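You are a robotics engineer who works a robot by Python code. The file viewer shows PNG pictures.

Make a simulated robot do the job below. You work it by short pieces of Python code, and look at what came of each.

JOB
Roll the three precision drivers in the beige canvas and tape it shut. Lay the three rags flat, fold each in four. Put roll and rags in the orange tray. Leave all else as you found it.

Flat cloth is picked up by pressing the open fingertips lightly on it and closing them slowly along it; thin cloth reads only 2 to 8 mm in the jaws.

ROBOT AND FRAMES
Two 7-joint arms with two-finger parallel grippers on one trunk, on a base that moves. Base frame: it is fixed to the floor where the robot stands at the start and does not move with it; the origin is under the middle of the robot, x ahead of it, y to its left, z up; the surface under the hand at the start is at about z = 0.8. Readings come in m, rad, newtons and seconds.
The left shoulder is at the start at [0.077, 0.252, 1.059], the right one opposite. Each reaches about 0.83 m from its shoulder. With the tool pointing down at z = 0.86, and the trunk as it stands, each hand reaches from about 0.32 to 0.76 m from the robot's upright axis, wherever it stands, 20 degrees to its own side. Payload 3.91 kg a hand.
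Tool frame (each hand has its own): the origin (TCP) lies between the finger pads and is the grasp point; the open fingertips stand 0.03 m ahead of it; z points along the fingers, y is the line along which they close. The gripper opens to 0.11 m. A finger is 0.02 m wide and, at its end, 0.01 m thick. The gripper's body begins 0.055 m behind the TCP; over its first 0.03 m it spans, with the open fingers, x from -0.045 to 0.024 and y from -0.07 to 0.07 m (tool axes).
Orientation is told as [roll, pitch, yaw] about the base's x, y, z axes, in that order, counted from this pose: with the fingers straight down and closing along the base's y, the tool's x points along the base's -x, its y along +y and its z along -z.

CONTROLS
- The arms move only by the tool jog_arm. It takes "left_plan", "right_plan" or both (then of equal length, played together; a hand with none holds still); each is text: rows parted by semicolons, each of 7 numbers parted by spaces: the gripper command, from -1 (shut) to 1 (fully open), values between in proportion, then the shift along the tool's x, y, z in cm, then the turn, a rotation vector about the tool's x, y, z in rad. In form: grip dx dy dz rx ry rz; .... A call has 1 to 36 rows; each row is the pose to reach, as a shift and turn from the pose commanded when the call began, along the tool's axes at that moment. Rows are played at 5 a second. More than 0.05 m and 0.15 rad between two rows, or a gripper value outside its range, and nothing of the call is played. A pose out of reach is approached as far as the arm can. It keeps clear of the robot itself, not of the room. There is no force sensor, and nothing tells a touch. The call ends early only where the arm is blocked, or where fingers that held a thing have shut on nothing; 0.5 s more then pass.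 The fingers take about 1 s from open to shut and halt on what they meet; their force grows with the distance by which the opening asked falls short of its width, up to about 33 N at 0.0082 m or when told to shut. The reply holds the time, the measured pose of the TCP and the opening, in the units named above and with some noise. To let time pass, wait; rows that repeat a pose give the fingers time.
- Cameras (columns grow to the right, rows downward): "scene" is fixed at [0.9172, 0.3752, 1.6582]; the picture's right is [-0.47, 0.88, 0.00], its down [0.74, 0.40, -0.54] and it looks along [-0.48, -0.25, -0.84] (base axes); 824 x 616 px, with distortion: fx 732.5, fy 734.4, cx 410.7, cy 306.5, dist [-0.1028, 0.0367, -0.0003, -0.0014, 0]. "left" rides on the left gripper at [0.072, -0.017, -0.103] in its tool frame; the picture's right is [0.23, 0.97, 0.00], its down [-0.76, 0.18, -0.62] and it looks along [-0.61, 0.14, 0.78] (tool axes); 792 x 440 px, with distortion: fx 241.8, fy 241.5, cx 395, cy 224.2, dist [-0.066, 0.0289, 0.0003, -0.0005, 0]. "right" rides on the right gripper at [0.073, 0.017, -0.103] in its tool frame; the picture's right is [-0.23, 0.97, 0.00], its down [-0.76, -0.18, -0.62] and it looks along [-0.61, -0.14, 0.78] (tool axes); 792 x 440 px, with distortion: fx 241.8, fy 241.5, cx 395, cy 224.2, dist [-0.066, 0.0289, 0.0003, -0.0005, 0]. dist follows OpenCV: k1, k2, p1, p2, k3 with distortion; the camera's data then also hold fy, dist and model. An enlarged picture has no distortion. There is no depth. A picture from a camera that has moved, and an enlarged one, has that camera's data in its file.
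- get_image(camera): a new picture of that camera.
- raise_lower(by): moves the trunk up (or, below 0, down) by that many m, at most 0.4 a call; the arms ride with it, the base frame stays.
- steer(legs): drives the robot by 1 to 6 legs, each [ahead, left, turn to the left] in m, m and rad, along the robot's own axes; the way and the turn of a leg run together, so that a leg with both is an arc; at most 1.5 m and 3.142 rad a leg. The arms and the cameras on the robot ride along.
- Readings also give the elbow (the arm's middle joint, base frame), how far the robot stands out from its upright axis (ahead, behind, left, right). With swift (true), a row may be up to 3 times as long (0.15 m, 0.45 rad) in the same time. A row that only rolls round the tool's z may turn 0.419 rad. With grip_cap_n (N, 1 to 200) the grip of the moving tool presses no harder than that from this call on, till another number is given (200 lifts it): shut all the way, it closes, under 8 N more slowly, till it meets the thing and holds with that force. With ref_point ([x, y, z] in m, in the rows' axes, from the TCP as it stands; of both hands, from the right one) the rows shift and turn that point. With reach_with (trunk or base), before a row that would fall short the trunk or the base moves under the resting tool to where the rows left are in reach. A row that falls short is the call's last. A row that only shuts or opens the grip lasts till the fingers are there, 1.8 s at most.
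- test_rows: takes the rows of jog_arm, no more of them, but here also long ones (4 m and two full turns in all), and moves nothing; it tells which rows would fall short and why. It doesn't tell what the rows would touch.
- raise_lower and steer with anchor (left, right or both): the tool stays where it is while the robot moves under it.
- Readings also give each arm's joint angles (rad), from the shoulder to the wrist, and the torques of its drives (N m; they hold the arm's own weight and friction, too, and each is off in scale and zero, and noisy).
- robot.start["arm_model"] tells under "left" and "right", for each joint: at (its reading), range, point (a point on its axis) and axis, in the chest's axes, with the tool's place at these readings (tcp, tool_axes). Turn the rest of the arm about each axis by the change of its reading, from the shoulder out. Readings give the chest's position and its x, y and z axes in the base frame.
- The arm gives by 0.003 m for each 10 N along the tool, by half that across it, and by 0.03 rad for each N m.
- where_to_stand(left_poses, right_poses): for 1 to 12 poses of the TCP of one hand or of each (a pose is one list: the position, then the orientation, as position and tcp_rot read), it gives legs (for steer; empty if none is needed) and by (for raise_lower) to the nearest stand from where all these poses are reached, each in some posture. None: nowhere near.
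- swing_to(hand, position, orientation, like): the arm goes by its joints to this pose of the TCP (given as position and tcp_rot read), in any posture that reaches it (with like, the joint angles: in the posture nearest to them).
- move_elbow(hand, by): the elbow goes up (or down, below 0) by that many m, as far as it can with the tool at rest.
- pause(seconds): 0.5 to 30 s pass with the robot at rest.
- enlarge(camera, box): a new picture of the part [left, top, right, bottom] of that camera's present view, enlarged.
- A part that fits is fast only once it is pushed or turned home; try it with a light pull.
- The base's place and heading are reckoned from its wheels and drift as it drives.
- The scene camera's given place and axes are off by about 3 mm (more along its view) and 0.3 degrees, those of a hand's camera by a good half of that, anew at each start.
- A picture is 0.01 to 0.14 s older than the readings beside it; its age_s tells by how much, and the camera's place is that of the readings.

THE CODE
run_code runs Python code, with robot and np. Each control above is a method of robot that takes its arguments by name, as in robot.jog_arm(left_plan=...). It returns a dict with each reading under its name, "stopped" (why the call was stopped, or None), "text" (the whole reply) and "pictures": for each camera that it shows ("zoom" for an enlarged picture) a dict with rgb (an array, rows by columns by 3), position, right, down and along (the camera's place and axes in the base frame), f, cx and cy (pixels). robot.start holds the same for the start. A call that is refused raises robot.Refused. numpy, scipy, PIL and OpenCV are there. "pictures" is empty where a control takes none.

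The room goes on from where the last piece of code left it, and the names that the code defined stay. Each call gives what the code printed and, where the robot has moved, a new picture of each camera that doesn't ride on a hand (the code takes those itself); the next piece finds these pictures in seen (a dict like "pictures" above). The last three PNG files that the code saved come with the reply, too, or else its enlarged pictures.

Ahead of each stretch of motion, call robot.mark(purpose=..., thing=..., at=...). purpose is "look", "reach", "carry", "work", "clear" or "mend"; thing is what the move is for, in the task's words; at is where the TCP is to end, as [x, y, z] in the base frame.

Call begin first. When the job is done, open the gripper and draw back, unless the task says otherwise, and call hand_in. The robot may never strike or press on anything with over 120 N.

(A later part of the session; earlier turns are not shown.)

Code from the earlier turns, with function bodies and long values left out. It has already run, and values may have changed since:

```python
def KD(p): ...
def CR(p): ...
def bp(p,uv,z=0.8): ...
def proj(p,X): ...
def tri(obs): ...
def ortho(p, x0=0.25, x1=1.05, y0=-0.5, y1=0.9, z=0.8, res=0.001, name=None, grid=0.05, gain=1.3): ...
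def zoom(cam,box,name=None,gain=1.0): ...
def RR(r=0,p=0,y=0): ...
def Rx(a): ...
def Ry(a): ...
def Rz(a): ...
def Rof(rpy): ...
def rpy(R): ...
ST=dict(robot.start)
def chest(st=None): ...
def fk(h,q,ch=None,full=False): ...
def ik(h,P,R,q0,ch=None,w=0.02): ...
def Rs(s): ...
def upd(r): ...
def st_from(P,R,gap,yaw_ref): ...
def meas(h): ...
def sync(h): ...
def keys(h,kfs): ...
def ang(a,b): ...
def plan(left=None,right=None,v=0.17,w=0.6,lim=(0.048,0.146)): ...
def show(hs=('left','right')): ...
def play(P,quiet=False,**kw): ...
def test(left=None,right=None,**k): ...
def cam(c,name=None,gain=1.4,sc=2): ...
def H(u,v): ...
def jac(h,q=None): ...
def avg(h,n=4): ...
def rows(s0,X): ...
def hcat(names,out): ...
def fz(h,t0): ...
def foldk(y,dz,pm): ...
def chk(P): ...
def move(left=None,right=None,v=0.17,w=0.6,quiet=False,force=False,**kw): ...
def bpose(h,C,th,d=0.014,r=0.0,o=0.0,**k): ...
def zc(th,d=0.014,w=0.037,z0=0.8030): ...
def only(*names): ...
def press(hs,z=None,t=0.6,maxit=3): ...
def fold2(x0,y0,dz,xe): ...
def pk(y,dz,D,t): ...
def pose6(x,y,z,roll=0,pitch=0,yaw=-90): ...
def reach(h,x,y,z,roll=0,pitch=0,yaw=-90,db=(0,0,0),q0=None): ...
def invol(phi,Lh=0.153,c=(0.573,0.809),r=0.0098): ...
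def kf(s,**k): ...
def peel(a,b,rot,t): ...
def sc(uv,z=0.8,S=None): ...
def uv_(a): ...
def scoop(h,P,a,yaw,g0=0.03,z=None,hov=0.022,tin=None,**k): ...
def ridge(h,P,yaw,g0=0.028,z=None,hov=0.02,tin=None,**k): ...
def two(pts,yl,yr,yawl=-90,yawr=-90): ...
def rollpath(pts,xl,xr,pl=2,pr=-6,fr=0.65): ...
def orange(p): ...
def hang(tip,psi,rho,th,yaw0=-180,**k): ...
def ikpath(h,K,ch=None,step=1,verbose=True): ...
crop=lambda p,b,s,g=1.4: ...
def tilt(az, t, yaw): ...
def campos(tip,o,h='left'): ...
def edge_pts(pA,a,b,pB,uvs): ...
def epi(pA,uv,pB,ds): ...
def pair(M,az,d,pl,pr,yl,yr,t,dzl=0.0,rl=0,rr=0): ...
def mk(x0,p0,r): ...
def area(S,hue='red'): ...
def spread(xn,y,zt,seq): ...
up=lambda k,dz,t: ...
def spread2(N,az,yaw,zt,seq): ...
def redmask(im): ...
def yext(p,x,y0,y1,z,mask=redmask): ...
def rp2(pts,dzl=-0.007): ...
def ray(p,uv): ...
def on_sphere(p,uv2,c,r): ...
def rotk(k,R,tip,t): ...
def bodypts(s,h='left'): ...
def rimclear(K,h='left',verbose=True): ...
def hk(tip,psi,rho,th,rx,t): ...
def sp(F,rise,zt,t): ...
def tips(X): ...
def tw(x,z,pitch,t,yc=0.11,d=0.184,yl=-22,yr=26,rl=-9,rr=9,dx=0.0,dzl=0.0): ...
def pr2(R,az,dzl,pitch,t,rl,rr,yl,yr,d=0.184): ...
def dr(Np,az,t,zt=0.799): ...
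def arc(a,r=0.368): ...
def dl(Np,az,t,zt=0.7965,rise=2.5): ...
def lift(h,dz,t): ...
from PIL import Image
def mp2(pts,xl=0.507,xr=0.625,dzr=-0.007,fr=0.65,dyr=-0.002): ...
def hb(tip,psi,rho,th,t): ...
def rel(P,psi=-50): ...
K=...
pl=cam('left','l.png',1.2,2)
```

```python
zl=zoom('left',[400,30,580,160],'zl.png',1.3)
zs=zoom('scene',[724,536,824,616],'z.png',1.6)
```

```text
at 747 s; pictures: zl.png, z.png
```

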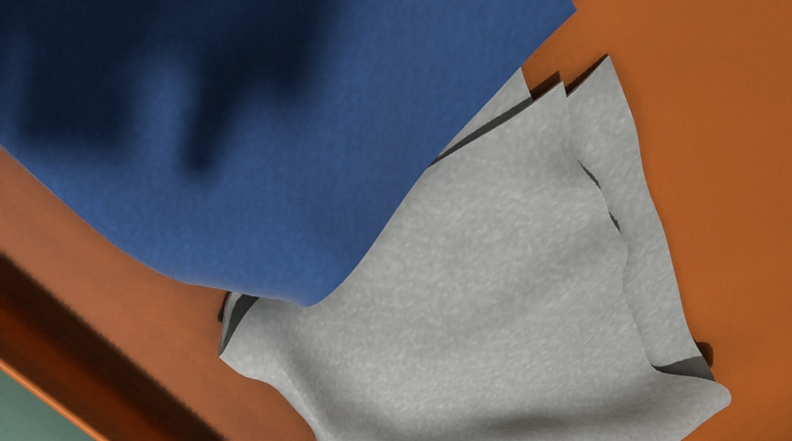

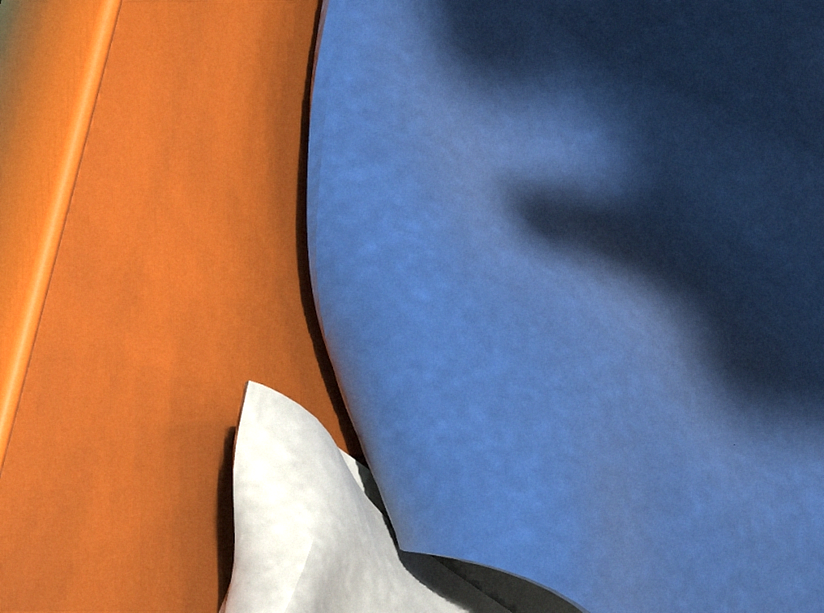

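```python
print('white corner',tri([(zs,(248,381)),(zl,(220,354))]))
for uv in ((400,550),(470,562),(530,582),(583,610)):
    print(uv,[np.round(proj(zl,bp(zs,uv,z))).astype(int).tolist() for z in (0.805,0.815,0.825,0.835,0.845)],bp(zs,uv,0.825))
for uv in ((365,460),(325,345),(308,220)):
    print(uv,[np.round(proj(zl,bp(zs,uv,z))).astype(int).tolist() for z in (0.805,0.815,0.825,0.835,0.845)],bp(zs,uv,0.815))
```

```text
white corner (array([0.5948, 0.6319, 0.8315]), [0.0018, 0.0018])
(400, 550) [[294, 253], [301, 277], [307, 301], [314, 326], [321, 352]] [0.6067 0.662  0.825 ]
(470, 562) [[311, 223], [317, 247], [324, 272], [331, 298], [339, 324]] [0.6034 0.6718 0.825 ]
(530, 582) [[328, 198], [335, 223], [342, 248], [350, 274], [357, 301]] [0.602  0.6804 0.825 ]
(583, 610) [[348, 178], [355, 203], [362, 229], [370, 255], [378, 282]] [0.6022 0.6884 0.825 ]
(365, 460) [[258, 250], [265, 274], [272, 298], [278, 324], [286, 350]] [0.5923 0.6576 0.815 ]
(325, 345) [[212, 244], [218, 268], [225, 293], [232, 318], [239, 344]] [0.5781 0.6482 0.815 ]
(308, 220) [[163, 224], [169, 249], [176, 274], [183, 300], [190, 326]] [0.5602 0.6414 0.815 ]
at 747 s; pictures: none, as the robot has not moved
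```

```python
zs=zoom('scene',[490,340,730,520],'z.png',1.5)
ortho(zs,0.40,0.58,0.25,0.60,0.815,0.00025,'o.png',0.02,1.5)
zl=zoom('left',[200,90,380,250],'zl.png',1.1)
```

```text
at 747 s; pictures: z.png, o.png, zl.png
```

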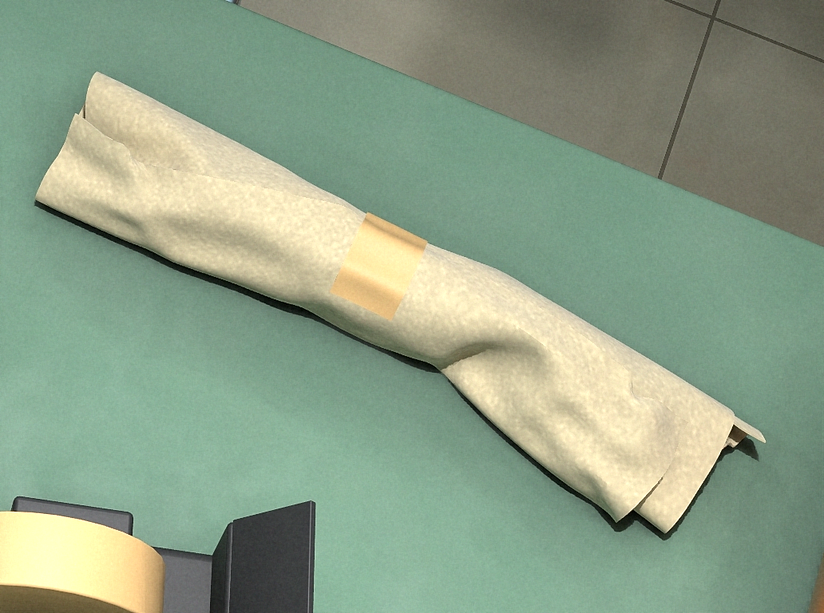

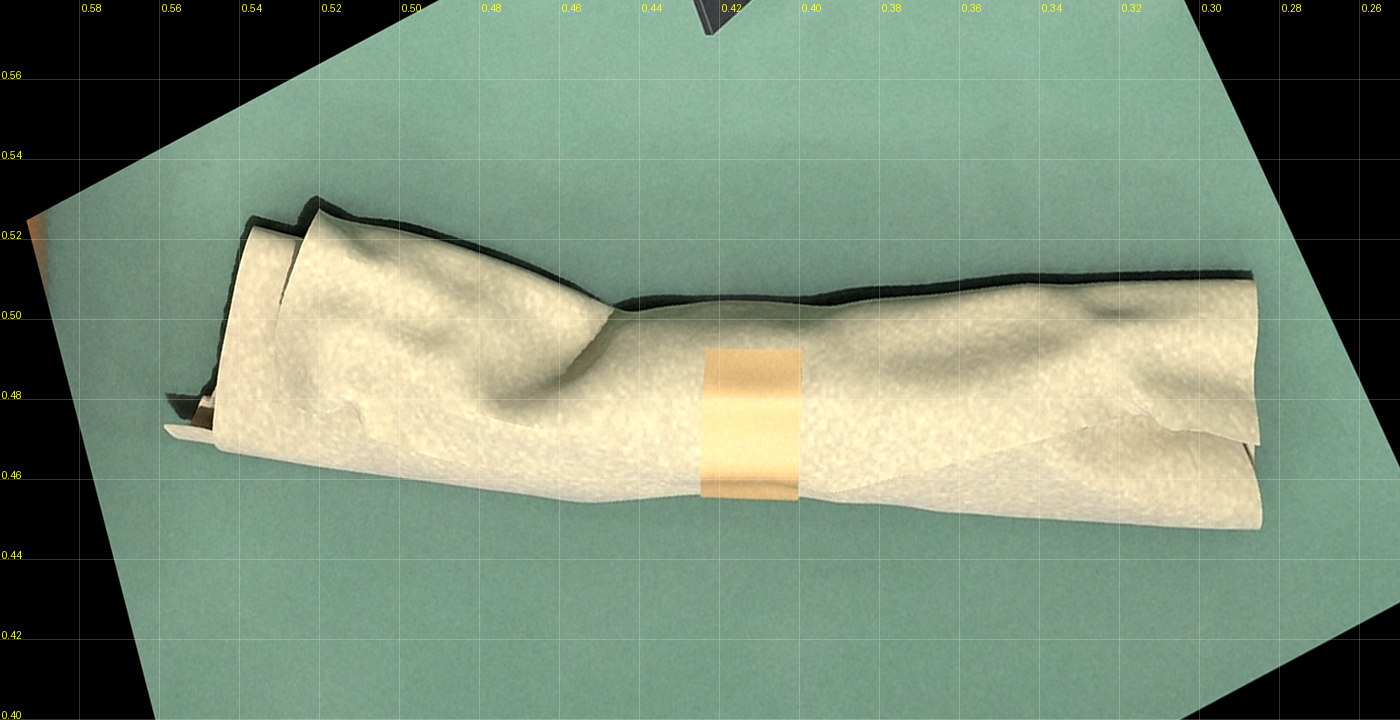

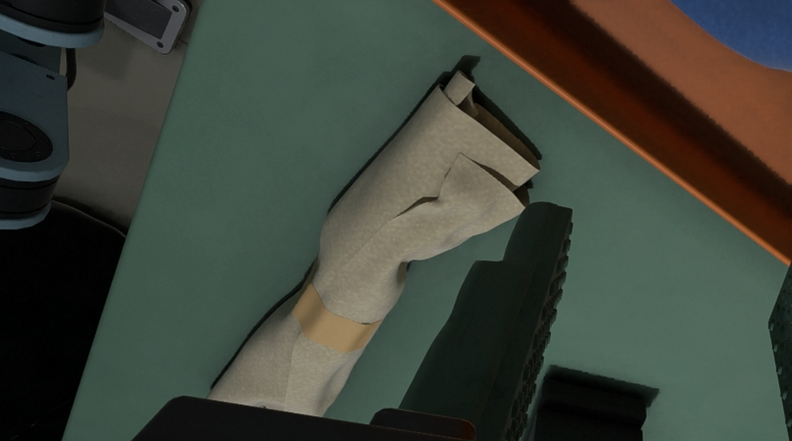

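```python
def rk(tip,psi,rho,t,lean=12,**k):
    # psi=0: roll along x (tray); psi=-90: roll along y (table); rho: lean about the roll's axis
    return hang(tip,psi,rho,-lean,yaw0=0,t=t,**k)
for tip,rho in (((0.63,0.812,0.812),0),((0.65,0.812,0.812),5),((0.66,0.815,0.812),10),((0.66,0.815,0.90),10)):
    K=[rk((0.56,0.70,0.93),-20,0,1.0),rk(tip,0,rho,1.2)]
    print(tip,rho,chk(plan(K,None))[:100]);ikpath('left',K[-1:],step=100)
print(rk((0.482,0.405,0.85),-90,0,1.0))
```

```text
(0.63, 0.812, 0.812) 0 every row is in reach
0 [  0.53   0.61   1.     0.    -6.   -62.  ] [ 2.6   1.35 -1.69  1.76  1.69 -1.78 -0.67] 0.0 0.0
(0.65, 0.812, 0.812) 5 every row is in reach
0 [  0.53   0.61   1.     0.    -6.   -62.  ] [ 2.6   1.35 -1.69  1.76  1.69 -1.78 -0.67] 0.0 0.0
(0.66, 0.815, 0.812) 10 every row is in reach
0 [  0.53   0.61   1.     0.    -6.   -62.  ] [ 2.6   1.35 -1.69  1.76  1.69 -1.78 -0.67] 0.0 0.0
(0.66, 0.815, 0.9) 10 every row is in reach
0 [  0.53   0.61   1.     0.    -6.   -62.  ] [ 2.6   1.35 -1.69  1.76  1.69 -1.78 -0.67] 0.0 0.0
{'tip': [0.482, 0.405, 0.85], 'roll': np.float64(-11.999999999999991), 'pitch': np.float64(0.0), 'yaw': np.float64(-89.99999999999999), 't': 1.0}
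at 747 s; pictures: scene
```

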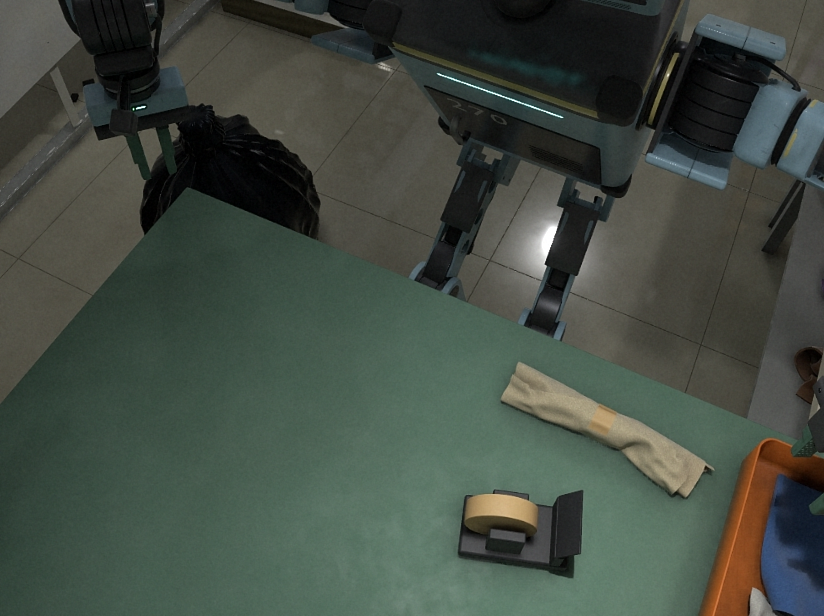

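```python
LEAN=9
for tip,rho in (((0.655,0.812,0.812),6),((0.655,0.812,0.90),8)):
    K=[rk((0.56,0.70,0.93),-20,0,1.0,LEAN),rk(tip,0,rho,1.2,LEAN)]
    print(tip,rho,chk(plan(K,None))[:100])
K=[rk((0.495,0.47,0.915),-83,0,1.0,LEAN,g=0.075),rk((0.483,0.404,0.85),-90,0,0.8,LEAN,g=0.078)]
robot.mark(purpose='reach',thing='roll',at=[0.483,0.407,0.83])
move(left=K)
tl0=np.array(ST['left_joint torques'])
pl=cam('left','l.png',1.2,2)
ortho(pl,0.40,0.58,0.25,0.60,0.812,0.00025,'o.png',0.02,1.3)
```

```text
(0.655, 0.812, 0.812) 6 every row is in reach
(0.655, 0.812, 0.9) 8 every row is in reach
rows 9 t 749.5
left meas [  0.4823   0.4081   0.8789  -9.11    -0.1722 -89.9843   0.078 ] 
   err mm [-0.7 -0.6 -0.7] deg [-0.1 -0.2  0. ] q [2.405, 1.168, -1.826, 2.185, 1.73, -1.367, -0.581] tau [7.83, -2.41, 9.16, -0.87, 0.04, 0.28, 0.06]
at 750 s; pictures: scene, l.png, o.png
```

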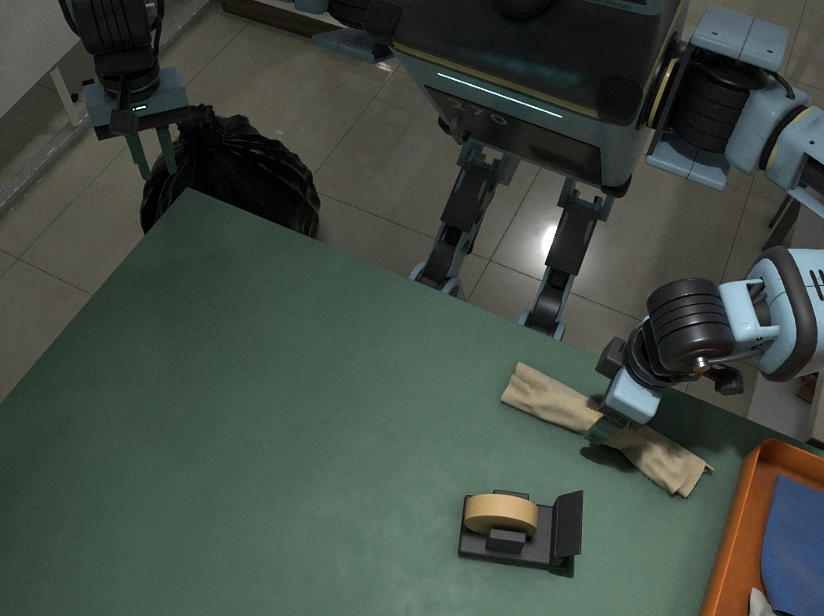

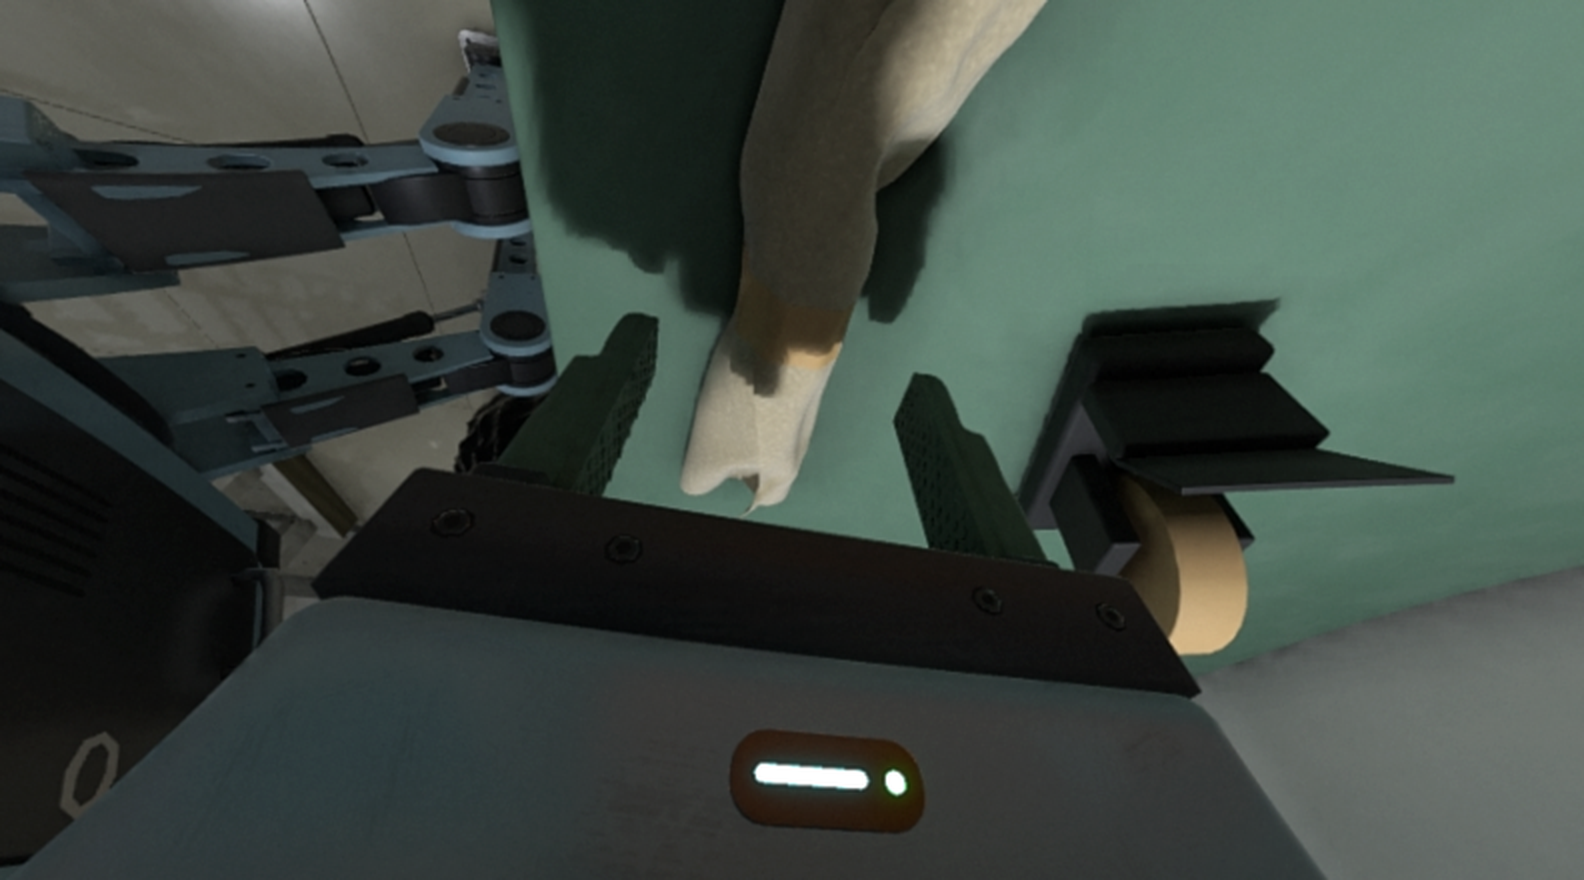

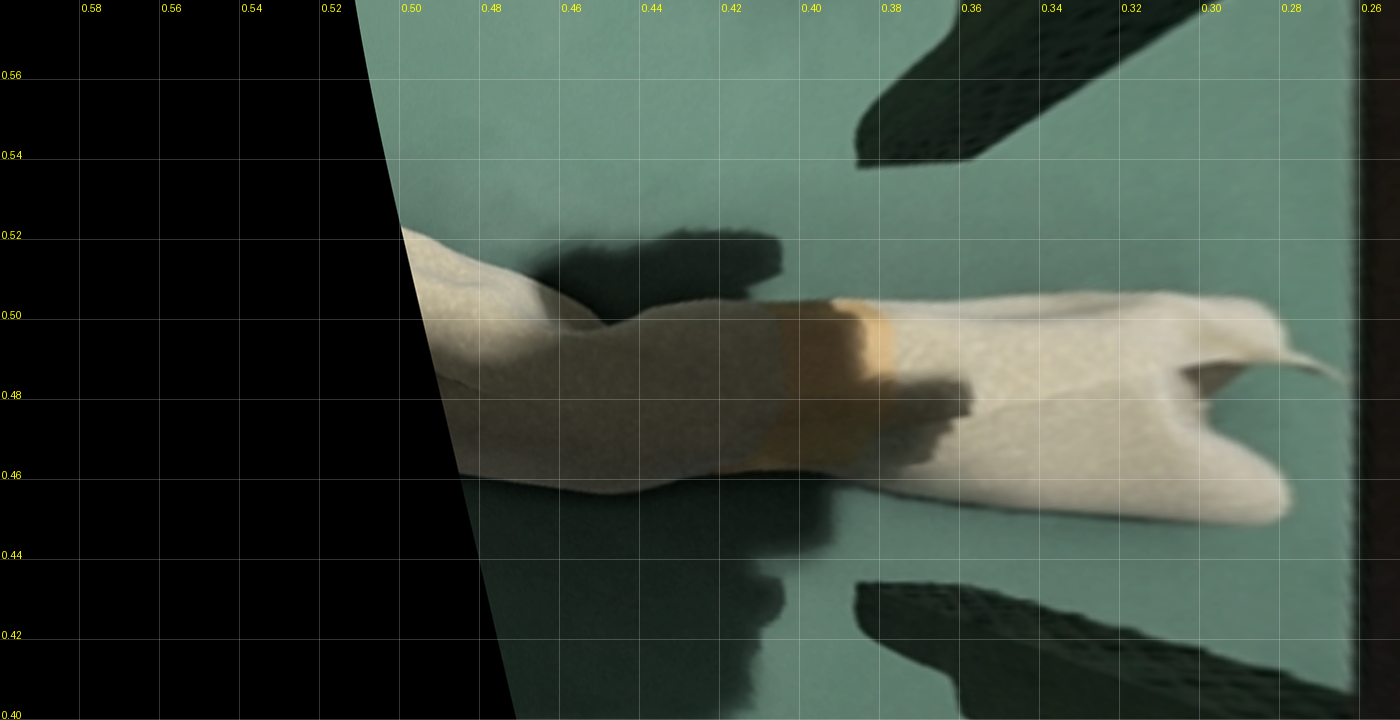

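```python
move(left=[rk((0.483,0.404,0.7995),-90,0,0.8,LEAN,g=0.066)])
print(fz('left',tl0))
move(left=[dict(g=0.040,t=0.6),dict(g=0.022,t=0.8),dict(g=0.0,t=0.4)],grip_cap_n=200)
pl=cam('left','l.png',1.6,2)
zs=zoom('scene',[490,340,730,520],'z.png',1.5)
```

```text
rows 4 t 750.9
left meas [  0.4829   0.4085   0.8284  -9.11    -0.1142 -89.9934   0.0648] 
   err mm [-0.1 -0.2 -0.7] deg [-0.1 -0.1  0. ] q [2.292, 1.162, -1.866, 2.176, 1.616, -1.272, -0.581] tau [8.25, -1.96, 9.22, -0.42, 0.09, 0.15, 0.09]
-0.7648034655816666
rows 9 t 754.0
left meas [  0.483    0.4075   0.8313  -9.2246  -0.1142 -89.9932   0.0204] 
   err mm [ 0.  -1.2  2.2] deg [-0.2 -0.1  0. ] q [2.293, 1.162, -1.859, 2.176, 1.621, -1.278, -0.583] tau [6.35, -1.76, 6.87, -0.78, 0.09, 0.22, 0.04]
at 754 s; pictures: scene, l.png, z.png
```

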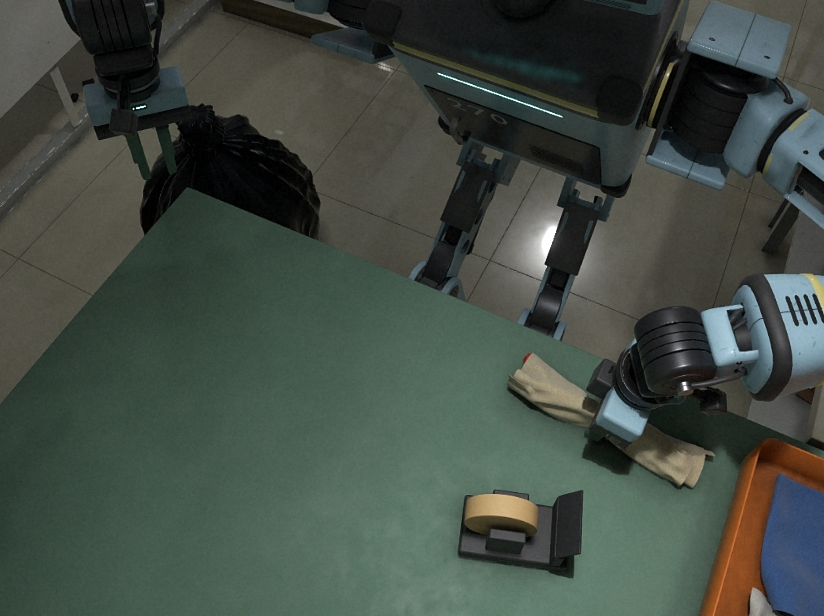

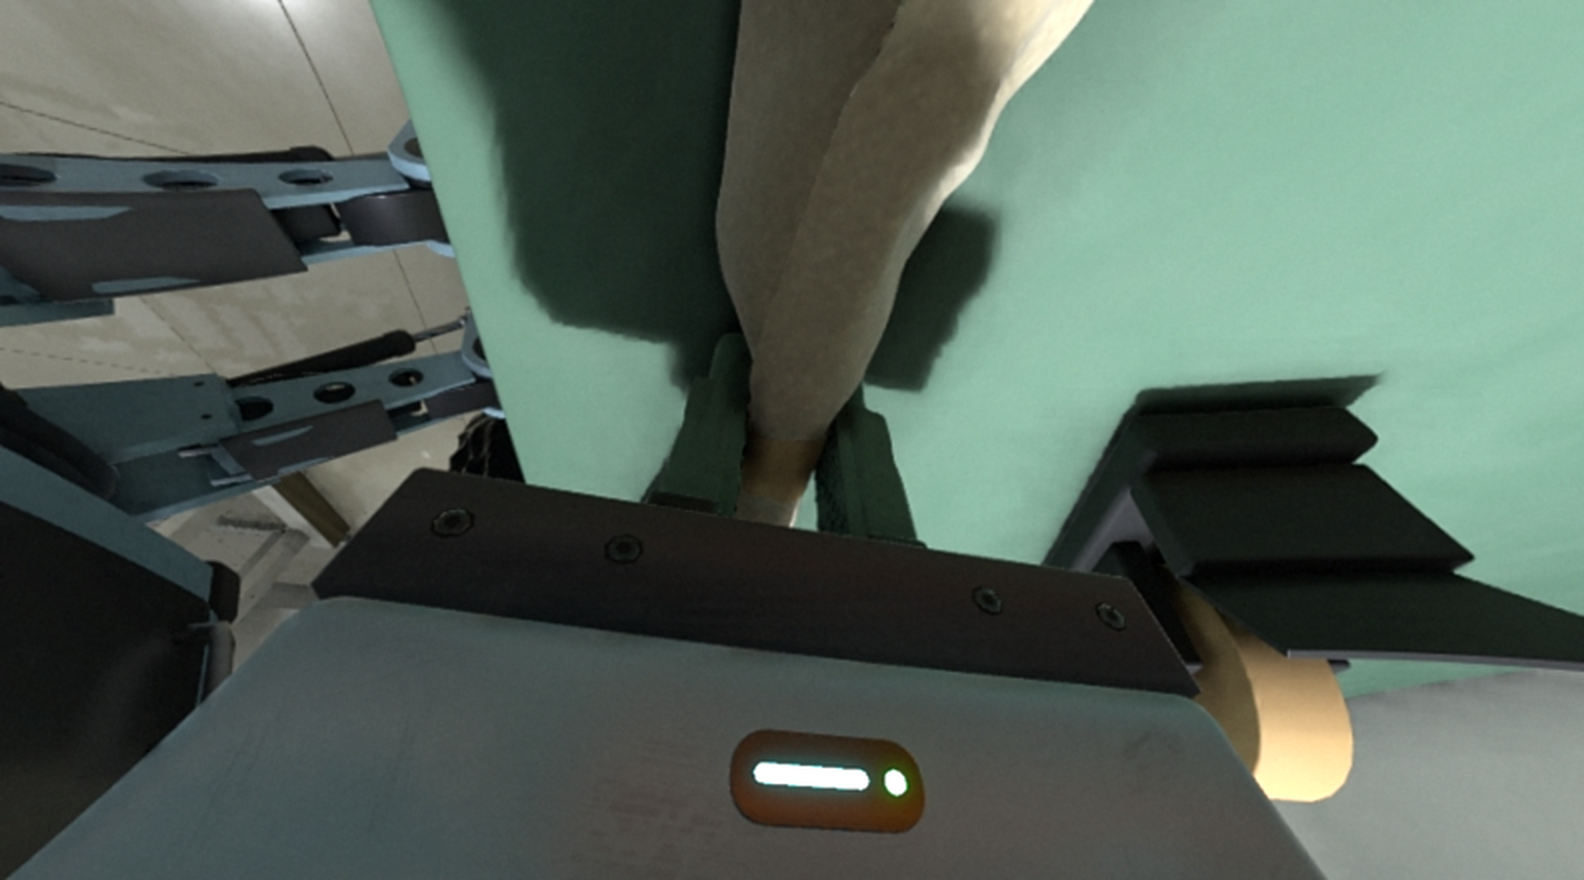

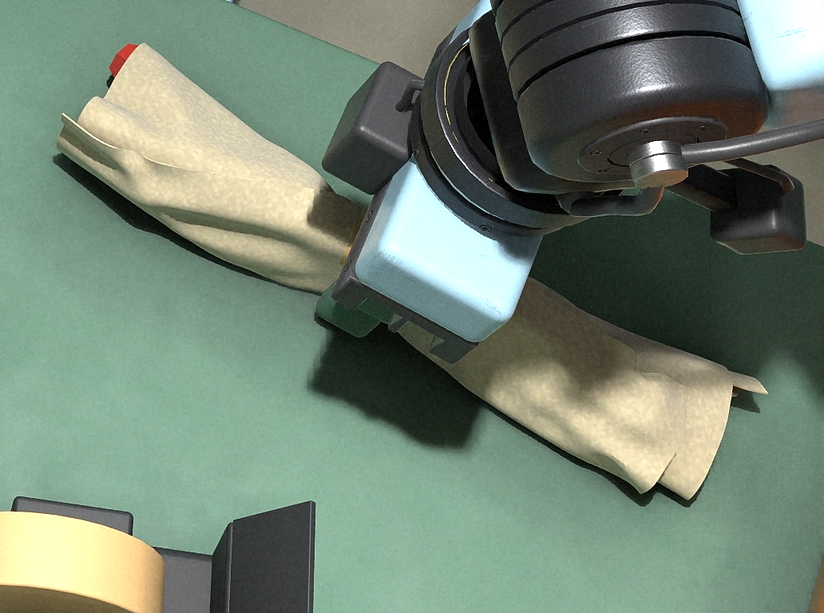

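```python
zs=zoom('scene',[490,335,590,425],'z.png',1.6)
z2=zoom('scene',[630,410,730,500],'z2.png',1.6)
print(fz('left',tl0))
ortho(zs,0.42,0.54,0.25,0.40,0.82,0.00015,'o.png',0.01,1.5)
```

```text
5.679658227396755
at 754 s; pictures: z.png, z2.png, o.png
```

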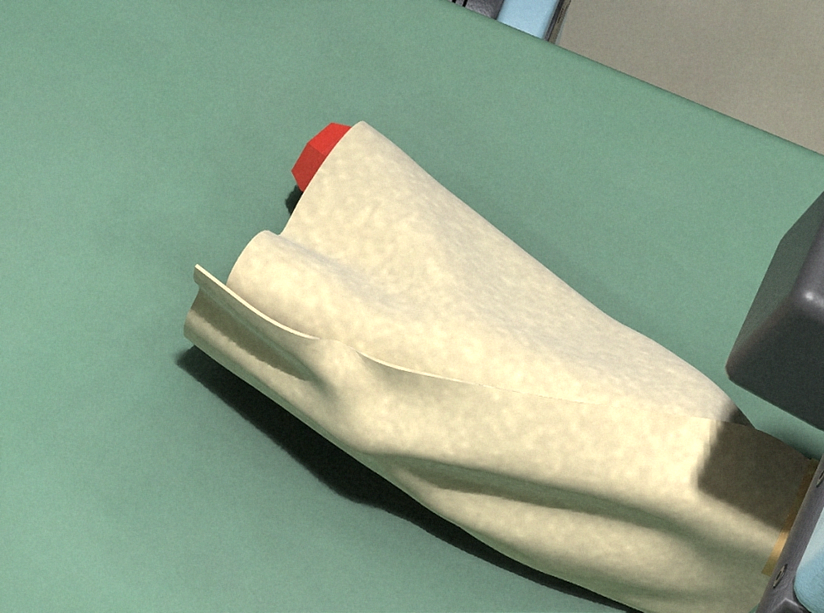

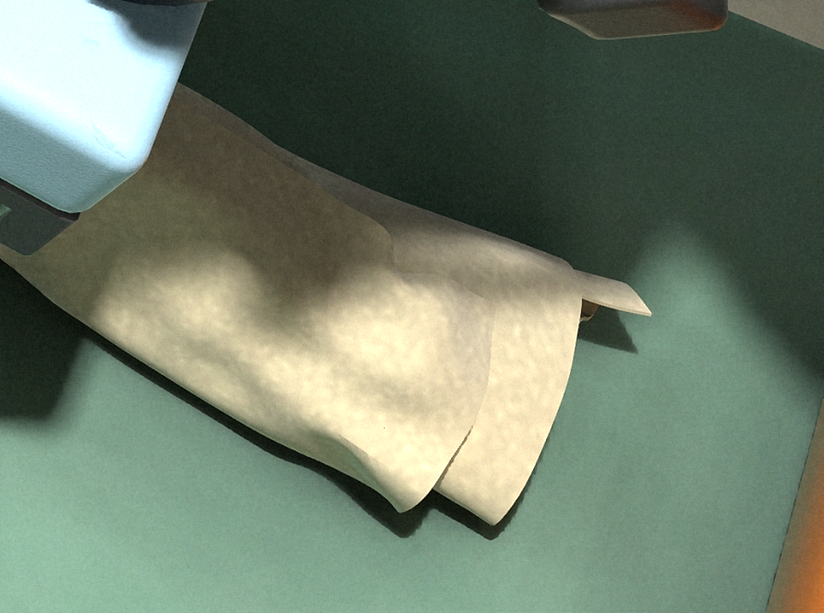

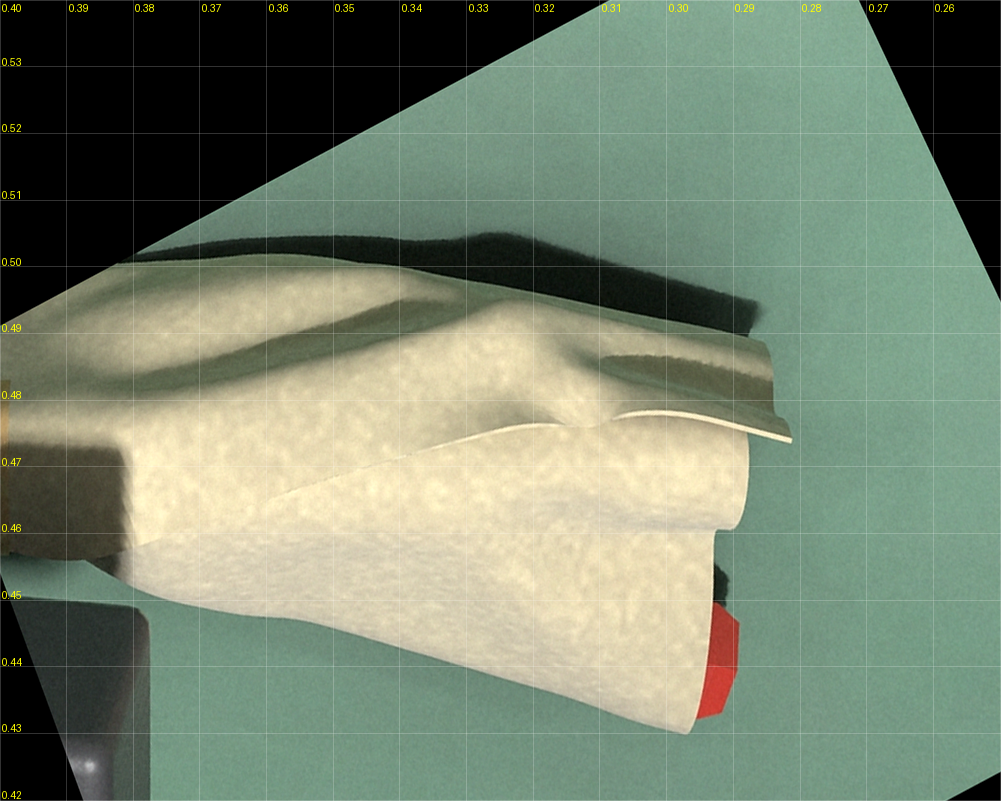

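```python
import os
print(sorted(os.listdir('.'),key=os.path.getmtime))
p0=robot.start['pictures']['scene']
Image.fromarray(np.clip(p0['rgb']*1.5,0,255).astype(np.uint8)).resize((1648,1232),Image.LANCZOS).save('s0.png')
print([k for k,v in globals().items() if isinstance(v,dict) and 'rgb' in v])
```

```text
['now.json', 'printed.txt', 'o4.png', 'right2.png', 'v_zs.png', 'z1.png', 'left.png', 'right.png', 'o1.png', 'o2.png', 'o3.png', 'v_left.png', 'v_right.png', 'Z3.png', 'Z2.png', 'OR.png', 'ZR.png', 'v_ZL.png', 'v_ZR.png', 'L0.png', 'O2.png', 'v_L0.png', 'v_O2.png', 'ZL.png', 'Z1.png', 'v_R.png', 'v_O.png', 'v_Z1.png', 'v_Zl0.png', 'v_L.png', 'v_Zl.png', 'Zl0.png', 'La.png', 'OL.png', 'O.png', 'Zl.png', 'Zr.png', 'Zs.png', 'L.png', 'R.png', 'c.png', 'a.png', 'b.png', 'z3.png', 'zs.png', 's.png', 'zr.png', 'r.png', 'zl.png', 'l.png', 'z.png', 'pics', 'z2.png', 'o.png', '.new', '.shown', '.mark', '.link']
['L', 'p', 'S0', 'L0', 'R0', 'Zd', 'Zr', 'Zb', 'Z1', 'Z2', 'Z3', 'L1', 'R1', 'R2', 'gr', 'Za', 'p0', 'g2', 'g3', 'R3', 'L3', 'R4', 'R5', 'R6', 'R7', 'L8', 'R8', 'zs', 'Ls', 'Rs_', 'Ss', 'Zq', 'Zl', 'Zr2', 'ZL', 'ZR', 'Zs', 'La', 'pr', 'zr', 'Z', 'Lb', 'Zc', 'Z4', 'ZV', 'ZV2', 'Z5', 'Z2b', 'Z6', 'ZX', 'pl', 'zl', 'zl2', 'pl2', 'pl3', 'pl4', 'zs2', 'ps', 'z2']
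at 754 s; pictures: s0.png
```

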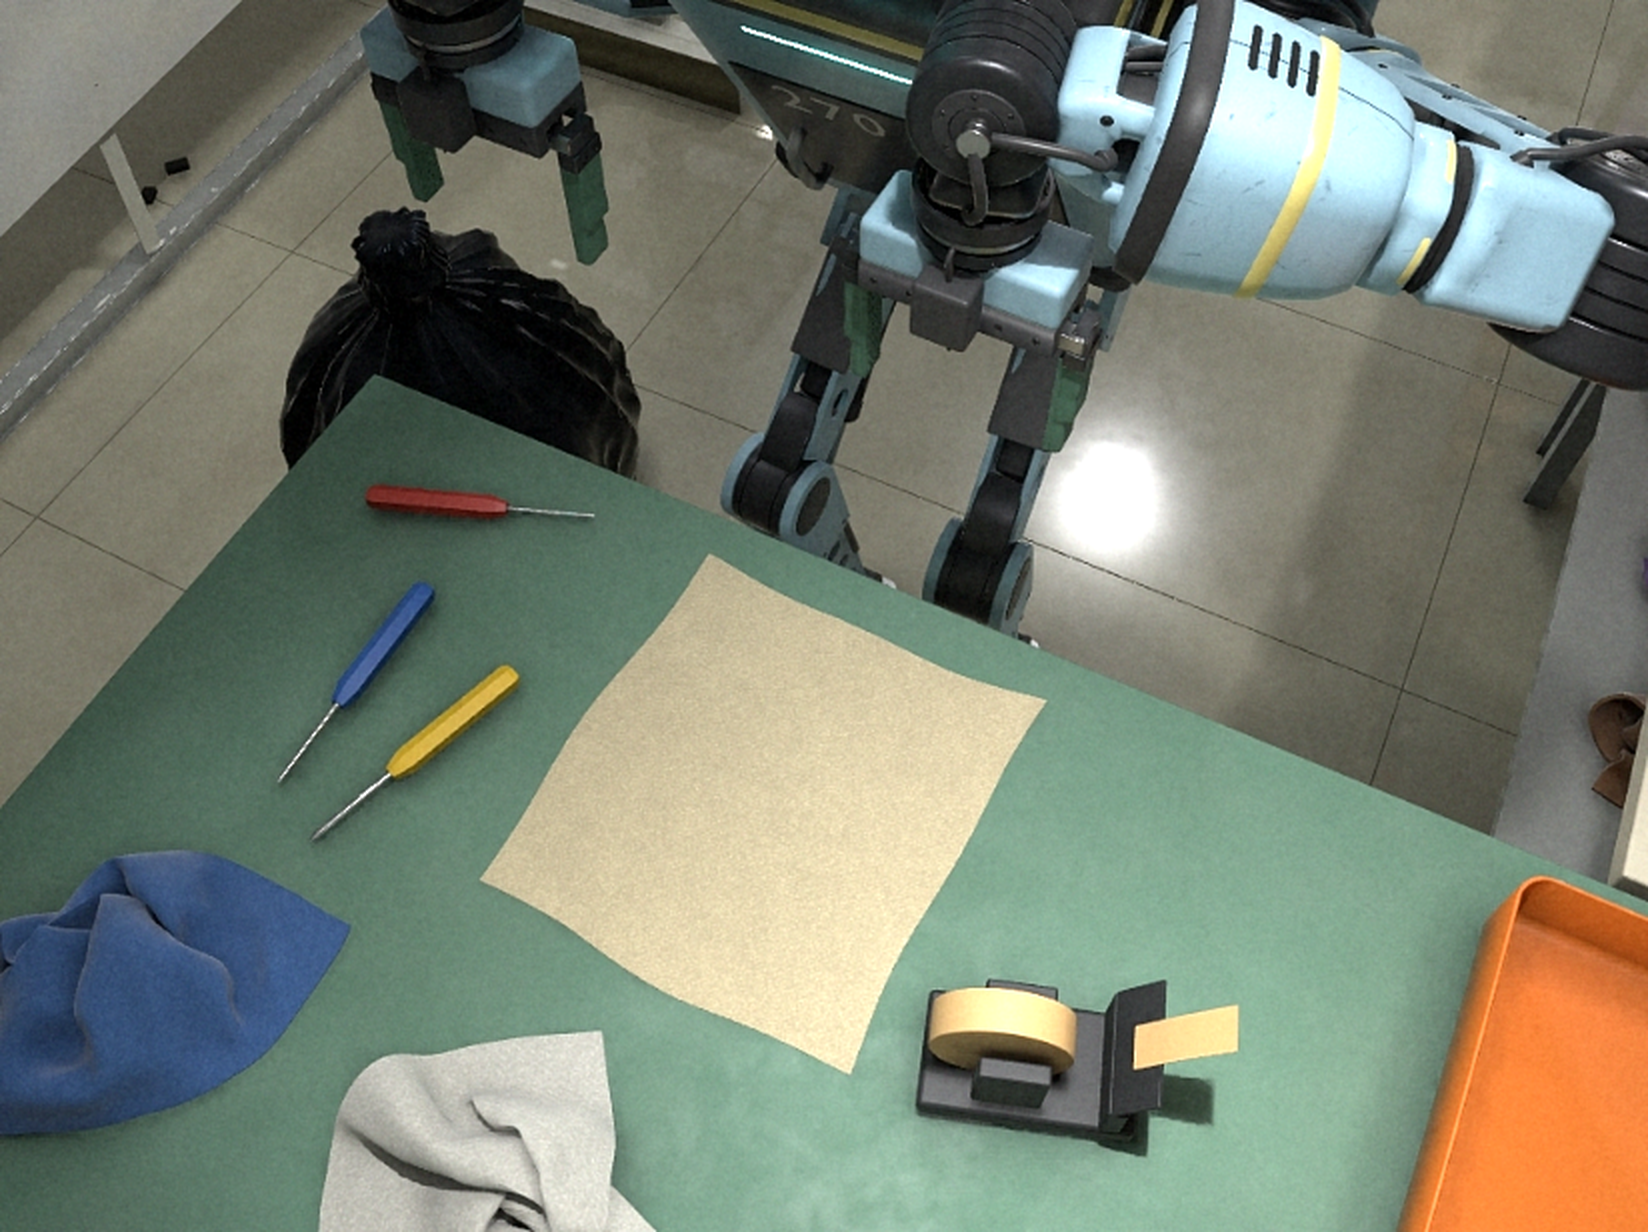

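```python
for n,(a,b,c) in dict(red=((367,496),(507,508),(595,516)),blue=((428,586),(338,706),(279,782)),yellow=((513,671),(389,774),(313,839))).items():
    A,B,C=[bp(p0,H(*q),0.807) for q in (a,b,c)];print(n,np.linalg.norm(A-B),np.linalg.norm(A-C))
names=['L','S0','L0','R0','Zd','Zb','Z1','Z2','Z3','L1','R1','R2','gr','Za','g2','g3','R3','L3','R4','R5','R6','R7','L8','R8','Ls','Rs_','Ss','Zq']
from PIL import ImageDraw
W=Image.new('RGB',(7*260,4*200))
for i,n in enumerate(names):
    I=Image.fromarray(np.clip(globals()[n]['rgb']*1.3,0,255).astype(np.uint8));I.thumbnail((260,200));ImageDraw.Draw(I).text((3,3),n,fill=(255,255,0));W.paste(I,((i%7)*260,(i//7)*200))
W.save('a.png')
```

```text
red 0.10594935805905645 0.1713324814341829
blue 0.10741092345454814 0.17120336903701228
yellow 0.10650873186834342 0.16904027497428276
at 754 s; pictures: a.png
```

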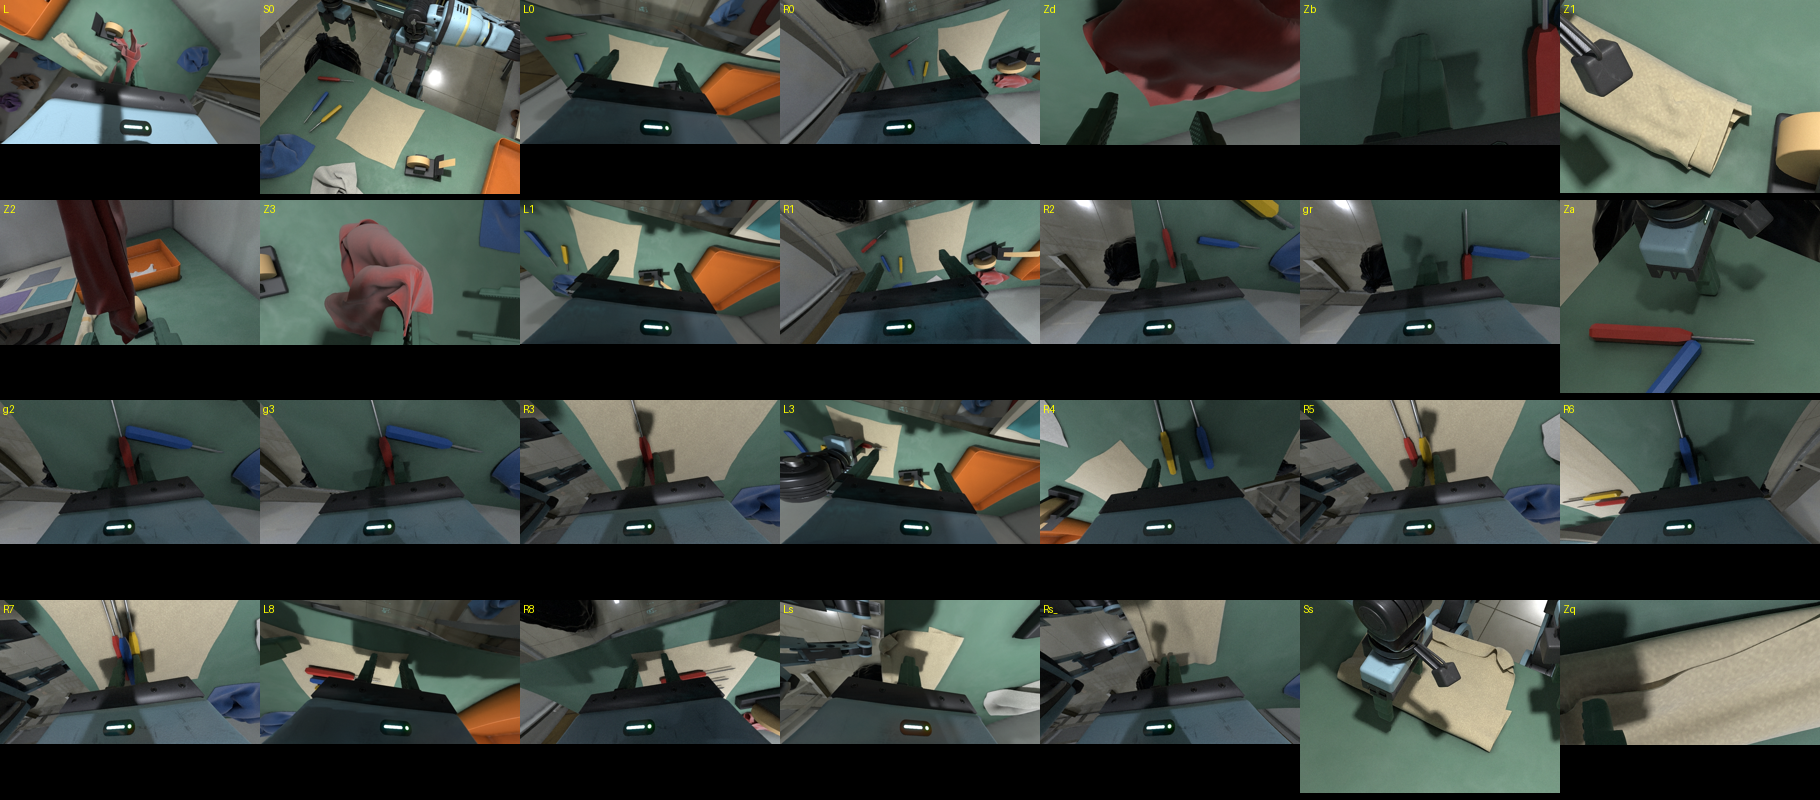

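```python
def rt(tip,az,tl,t,**k): return dict(tip=list(tip),t=t,**tilt(az,tl,az-180),**k)
for az,tl in ((78,62),(85,62),(90,62),(85,55)):
    K=[rt((0.50,0.02,0.93),az-10,30,1.4,g=0.0),rt((0.435,0.24,0.835),az,tl,1.6)]
    print(az,tl,chk(plan(None,K))[:160])
    K2=K+[rt((0.437,0.285,0.812),az,tl,.6),rt((0.447,0.315,0.812),az,tl,.6)]
    print('   ',chk(plan(None,K2))[:160])
ikpath('right',K2,step=4)
```

```text
78 62 every row is in reach
    every row is in reach
85 62 every row is in reach
    every row is in reach
90 62 every row is in reach
    every row is in reach
85 55 every row is in reach
    every row is in reach
0 [   0.5    -0.22    1.      0.     -5.   -130.  ] [ 2.61  1.24 -1.69  2.06 -1.35  1.73 -0.04] 0.0 0.0
4 [   0.5    -0.1     0.98   15.63   -7.42 -116.19] [ 2.49  1.11 -1.63  2.17 -1.28  1.39 -0.06] 0.0 0.0
8 [   0.49    0.03    0.95   32.77   -8.44 -105.58] [ 2.31  0.89 -1.6   2.22 -1.41  1.   -0.02] 0.0 0.0
12 [   0.45    0.15    0.89   49.08   -7.54 -100.23] [ 2.01  0.67 -1.59  2.27 -1.87  0.71  0.22] 0.0 0.0
16 [  0.43   0.23   0.84  54.69  -7.1  -98.67] [ 1.79  0.43 -1.58  2.14 -2.21  0.69  0.36] 0.0 0.0
20 [  0.44   0.28   0.83  54.69  -7.1  -98.67] [ 1.77  0.27 -1.59  1.98 -2.24  0.68  0.36] 0.0 0.0
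at 754 s; pictures: scene
```

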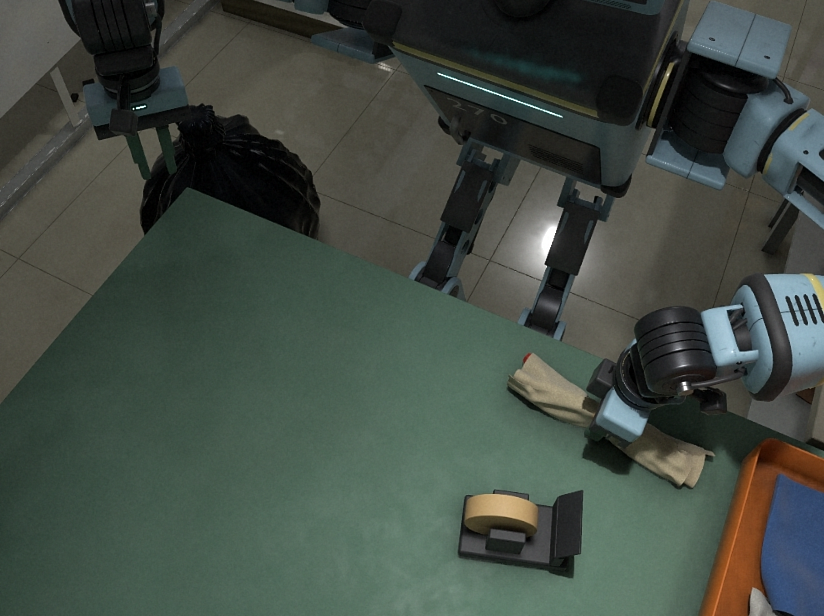

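```python
def pf(F,az,t,tl=70,g=0.08,side=-90):
    a=np.radians(az);e=np.radians(90-tl)
    up=np.array([np.sin(e)*np.cos(a),np.sin(e)*np.sin(a),np.cos(e)])
    return dict(tip=list(np.array(F)+up*(g/2+0.005)),t=t,g=g,**tilt(az,tl,az+side))
for side in (-90,-270):
  for az in (78,88):
    K=[pf((0.49,0.02,0.90),az,1.6,tl=35,g=0.06,side=side*0.5+(-105 if side==-90 else -105)),pf((0.43,0.235,0.83),az,1.6,side=side)]
    print(side,az,K[0],K[1],chk(plan(None,K))[:160])
    K2=K+[pf((0.437,0.285,0.812),az,.6,side=side),pf((0.447,0.32,0.812),az,.6,side=side)]
    print('   ',chk(plan(None,K2))[:160])
    ikpath('right',K2,step=8)
```

```text
-90 78 {'tip': [np.float64(0.4959608950297732), np.float64(0.04804380623651143), np.float64(0.9200751752722867)], 't': 1.6, 'g': 0.06, 'roll': np.float64(34.12791838328712), 'pitch': np.float64(-8.283006592025487), 'yaw': np.float64(-74.54650128396905)} {'tip': [np.float64(0.43319994938316575), np.float64(0.25005457821684857), np.float64(0.8722861679353658)], 't': 1.6, 'g': 0.08, 'roll': np.float64(66.80330804303621), 'pitch': np.float64(-29.736419417558608), 'yaw': np.float64(-31.859868746413465)} every row is in reach
    every row is in reach
0 [   0.5    -0.22    1.      0.     -5.   -130.  ] [ 2.61  1.24 -1.69  2.06 -1.35  1.73 -0.04] 0.0 0.0
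8 [  0.49  -0.02   0.96  27.09  -7.23 -85.16] [ 2.34  0.99 -1.57  2.21 -1.33  1.15 -0.47] 0.0 0.0
16 [  0.45   0.14   0.91  56.63 -21.16 -44.62] [ 1.95  0.76 -1.55  2.36 -2.14  0.61 -0.76] 0.0 0.0
24 [  0.43   0.27   0.86  66.8  -29.74 -31.86] [ 1.65  0.36 -1.54  2.14 -2.7   0.6  -0.86] 0.0 0.0
-90 88 {'tip': [np.float64(0.49100057979239786), np.float64(0.04865285636487254), np.float64(0.9200751752722867)], 't': 1.6, 'g': 0.06, 'roll': np.float64(34.97556427557117), 'pitch': np.float64(-1.3998520982340796), 'yaw': np.float64(-62.44106327282546)} {'tip': [np.float64(0.43053713488888823), np.float64(0.25038153072529434), np.float64(0.8722861679353658)], 't': 1.6, 'g': 0.08, 'roll': np.float64(69.90432411473856), 'pitch': np.float64(-5.477094408266733), 'yaw': np.float64(-5.829783068574935)} every row is in reach
    every row is in reach
0 [   0.5    -0.22    1.      0.     -5.   -130.  ] [ 2.61  1.24 -1.69  2.06 -1.35  1.73 -0.04] 0.0 0.0
8 [  0.49  -0.04   0.96  24.75  -1.86 -81.23] [ 2.35  1.   -1.56  2.15 -1.23  1.26 -0.59] 0.0 0.0
16 [  0.47   0.12   0.92  53.29  -2.93 -32.05] [ 2.02  0.8  -1.53  2.24 -1.53  0.67 -1.23] 0.0 0.0
24 [ 0.43  0.24  0.88 69.9  -5.48 -5.83] [ 1.67  0.48 -1.49  2.15 -2.18  0.46 -1.37] 0.0 0.0
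-270 78 {'tip': [np.float64(0.4959608950297732), np.float64(0.04804380623651143), np.float64(0.9200751752722867)], 't': 1.6, 'g': 0.06, 'roll': np.float64(34.12791838328712), 'pitch': np.float64(-8.283006592025481), 'yaw': np.float64(-164.54650128396906)} {'tip': [np.float64(0.43319994938316575), np.float64(0.25005457821684857), np.float64(0.8722861679353658)], 't': 1.6, 'g': 0.08, 'roll': np.float64(66.80330804303621), 'pitch': np.float64(-29.736419417558594), 'yaw': np.float64(-211.85986874641347)} every row is in reach
    every row is in reach
0 [   0.5    -0.22    1.      0.     -5.   -130.  ] [ 2.61  1.24 -1.69  2.06 -1.35  1.73 -0.04] 0.0 0.0
8 [   0.49    0.03    0.94   34.13   -8.28 -164.55] [ 2.32  0.91 -1.63  2.22 -1.39  0.96  0.98] 0.0 0.0
16 [   0.43    0.22    0.88   66.8   -29.74 -211.86] [ 1.36  0.46 -1.2   2.28 -2.43  0.77  1.85] 0.0 0.0
-270 88 {'tip': [np.float64(0.49100057979239786), np.float64(0.04865285636487254), np.float64(0.9200751752722867)], 't': 1.6, 'g': 0.06, 'roll': np.float64(34.97556427557117), 'pitch': np.float64(-1.3998520982340796), 'yaw': np.float64(-152.4410632728255)} {'tip': [np.float64(0.43053713488888823), np.float64(0.25038153072529434), np.float64(0.8722861679353658)], 't': 1.6, 'g': 0.08, 'roll': np.float64(69.90432411473856), 'pitch': np.float64(-5.477094408266737), 'yaw': np.float64(-185.82978306857493)} every row is in reach
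    every row is in reach
0 [   0.5    -0.22    1.      0.     -5.   -130.  ] [ 2.61  1.24 -1.69  2.06 -1.35  1.73 -0.04] 0.0 0.0
8 [   0.49    0.03    0.94   34.98   -1.4  -152.44] [ 2.32  0.9  -1.64  2.16 -1.25  0.98  0.72] 0.0 0.0
16 [   0.43    0.22    0.88   69.9    -5.48 -185.83] [ 1.51  0.51 -1.3   2.19 -2.07  0.6   1.59] 0.0 0.0
at 754 s; pictures: scene
```

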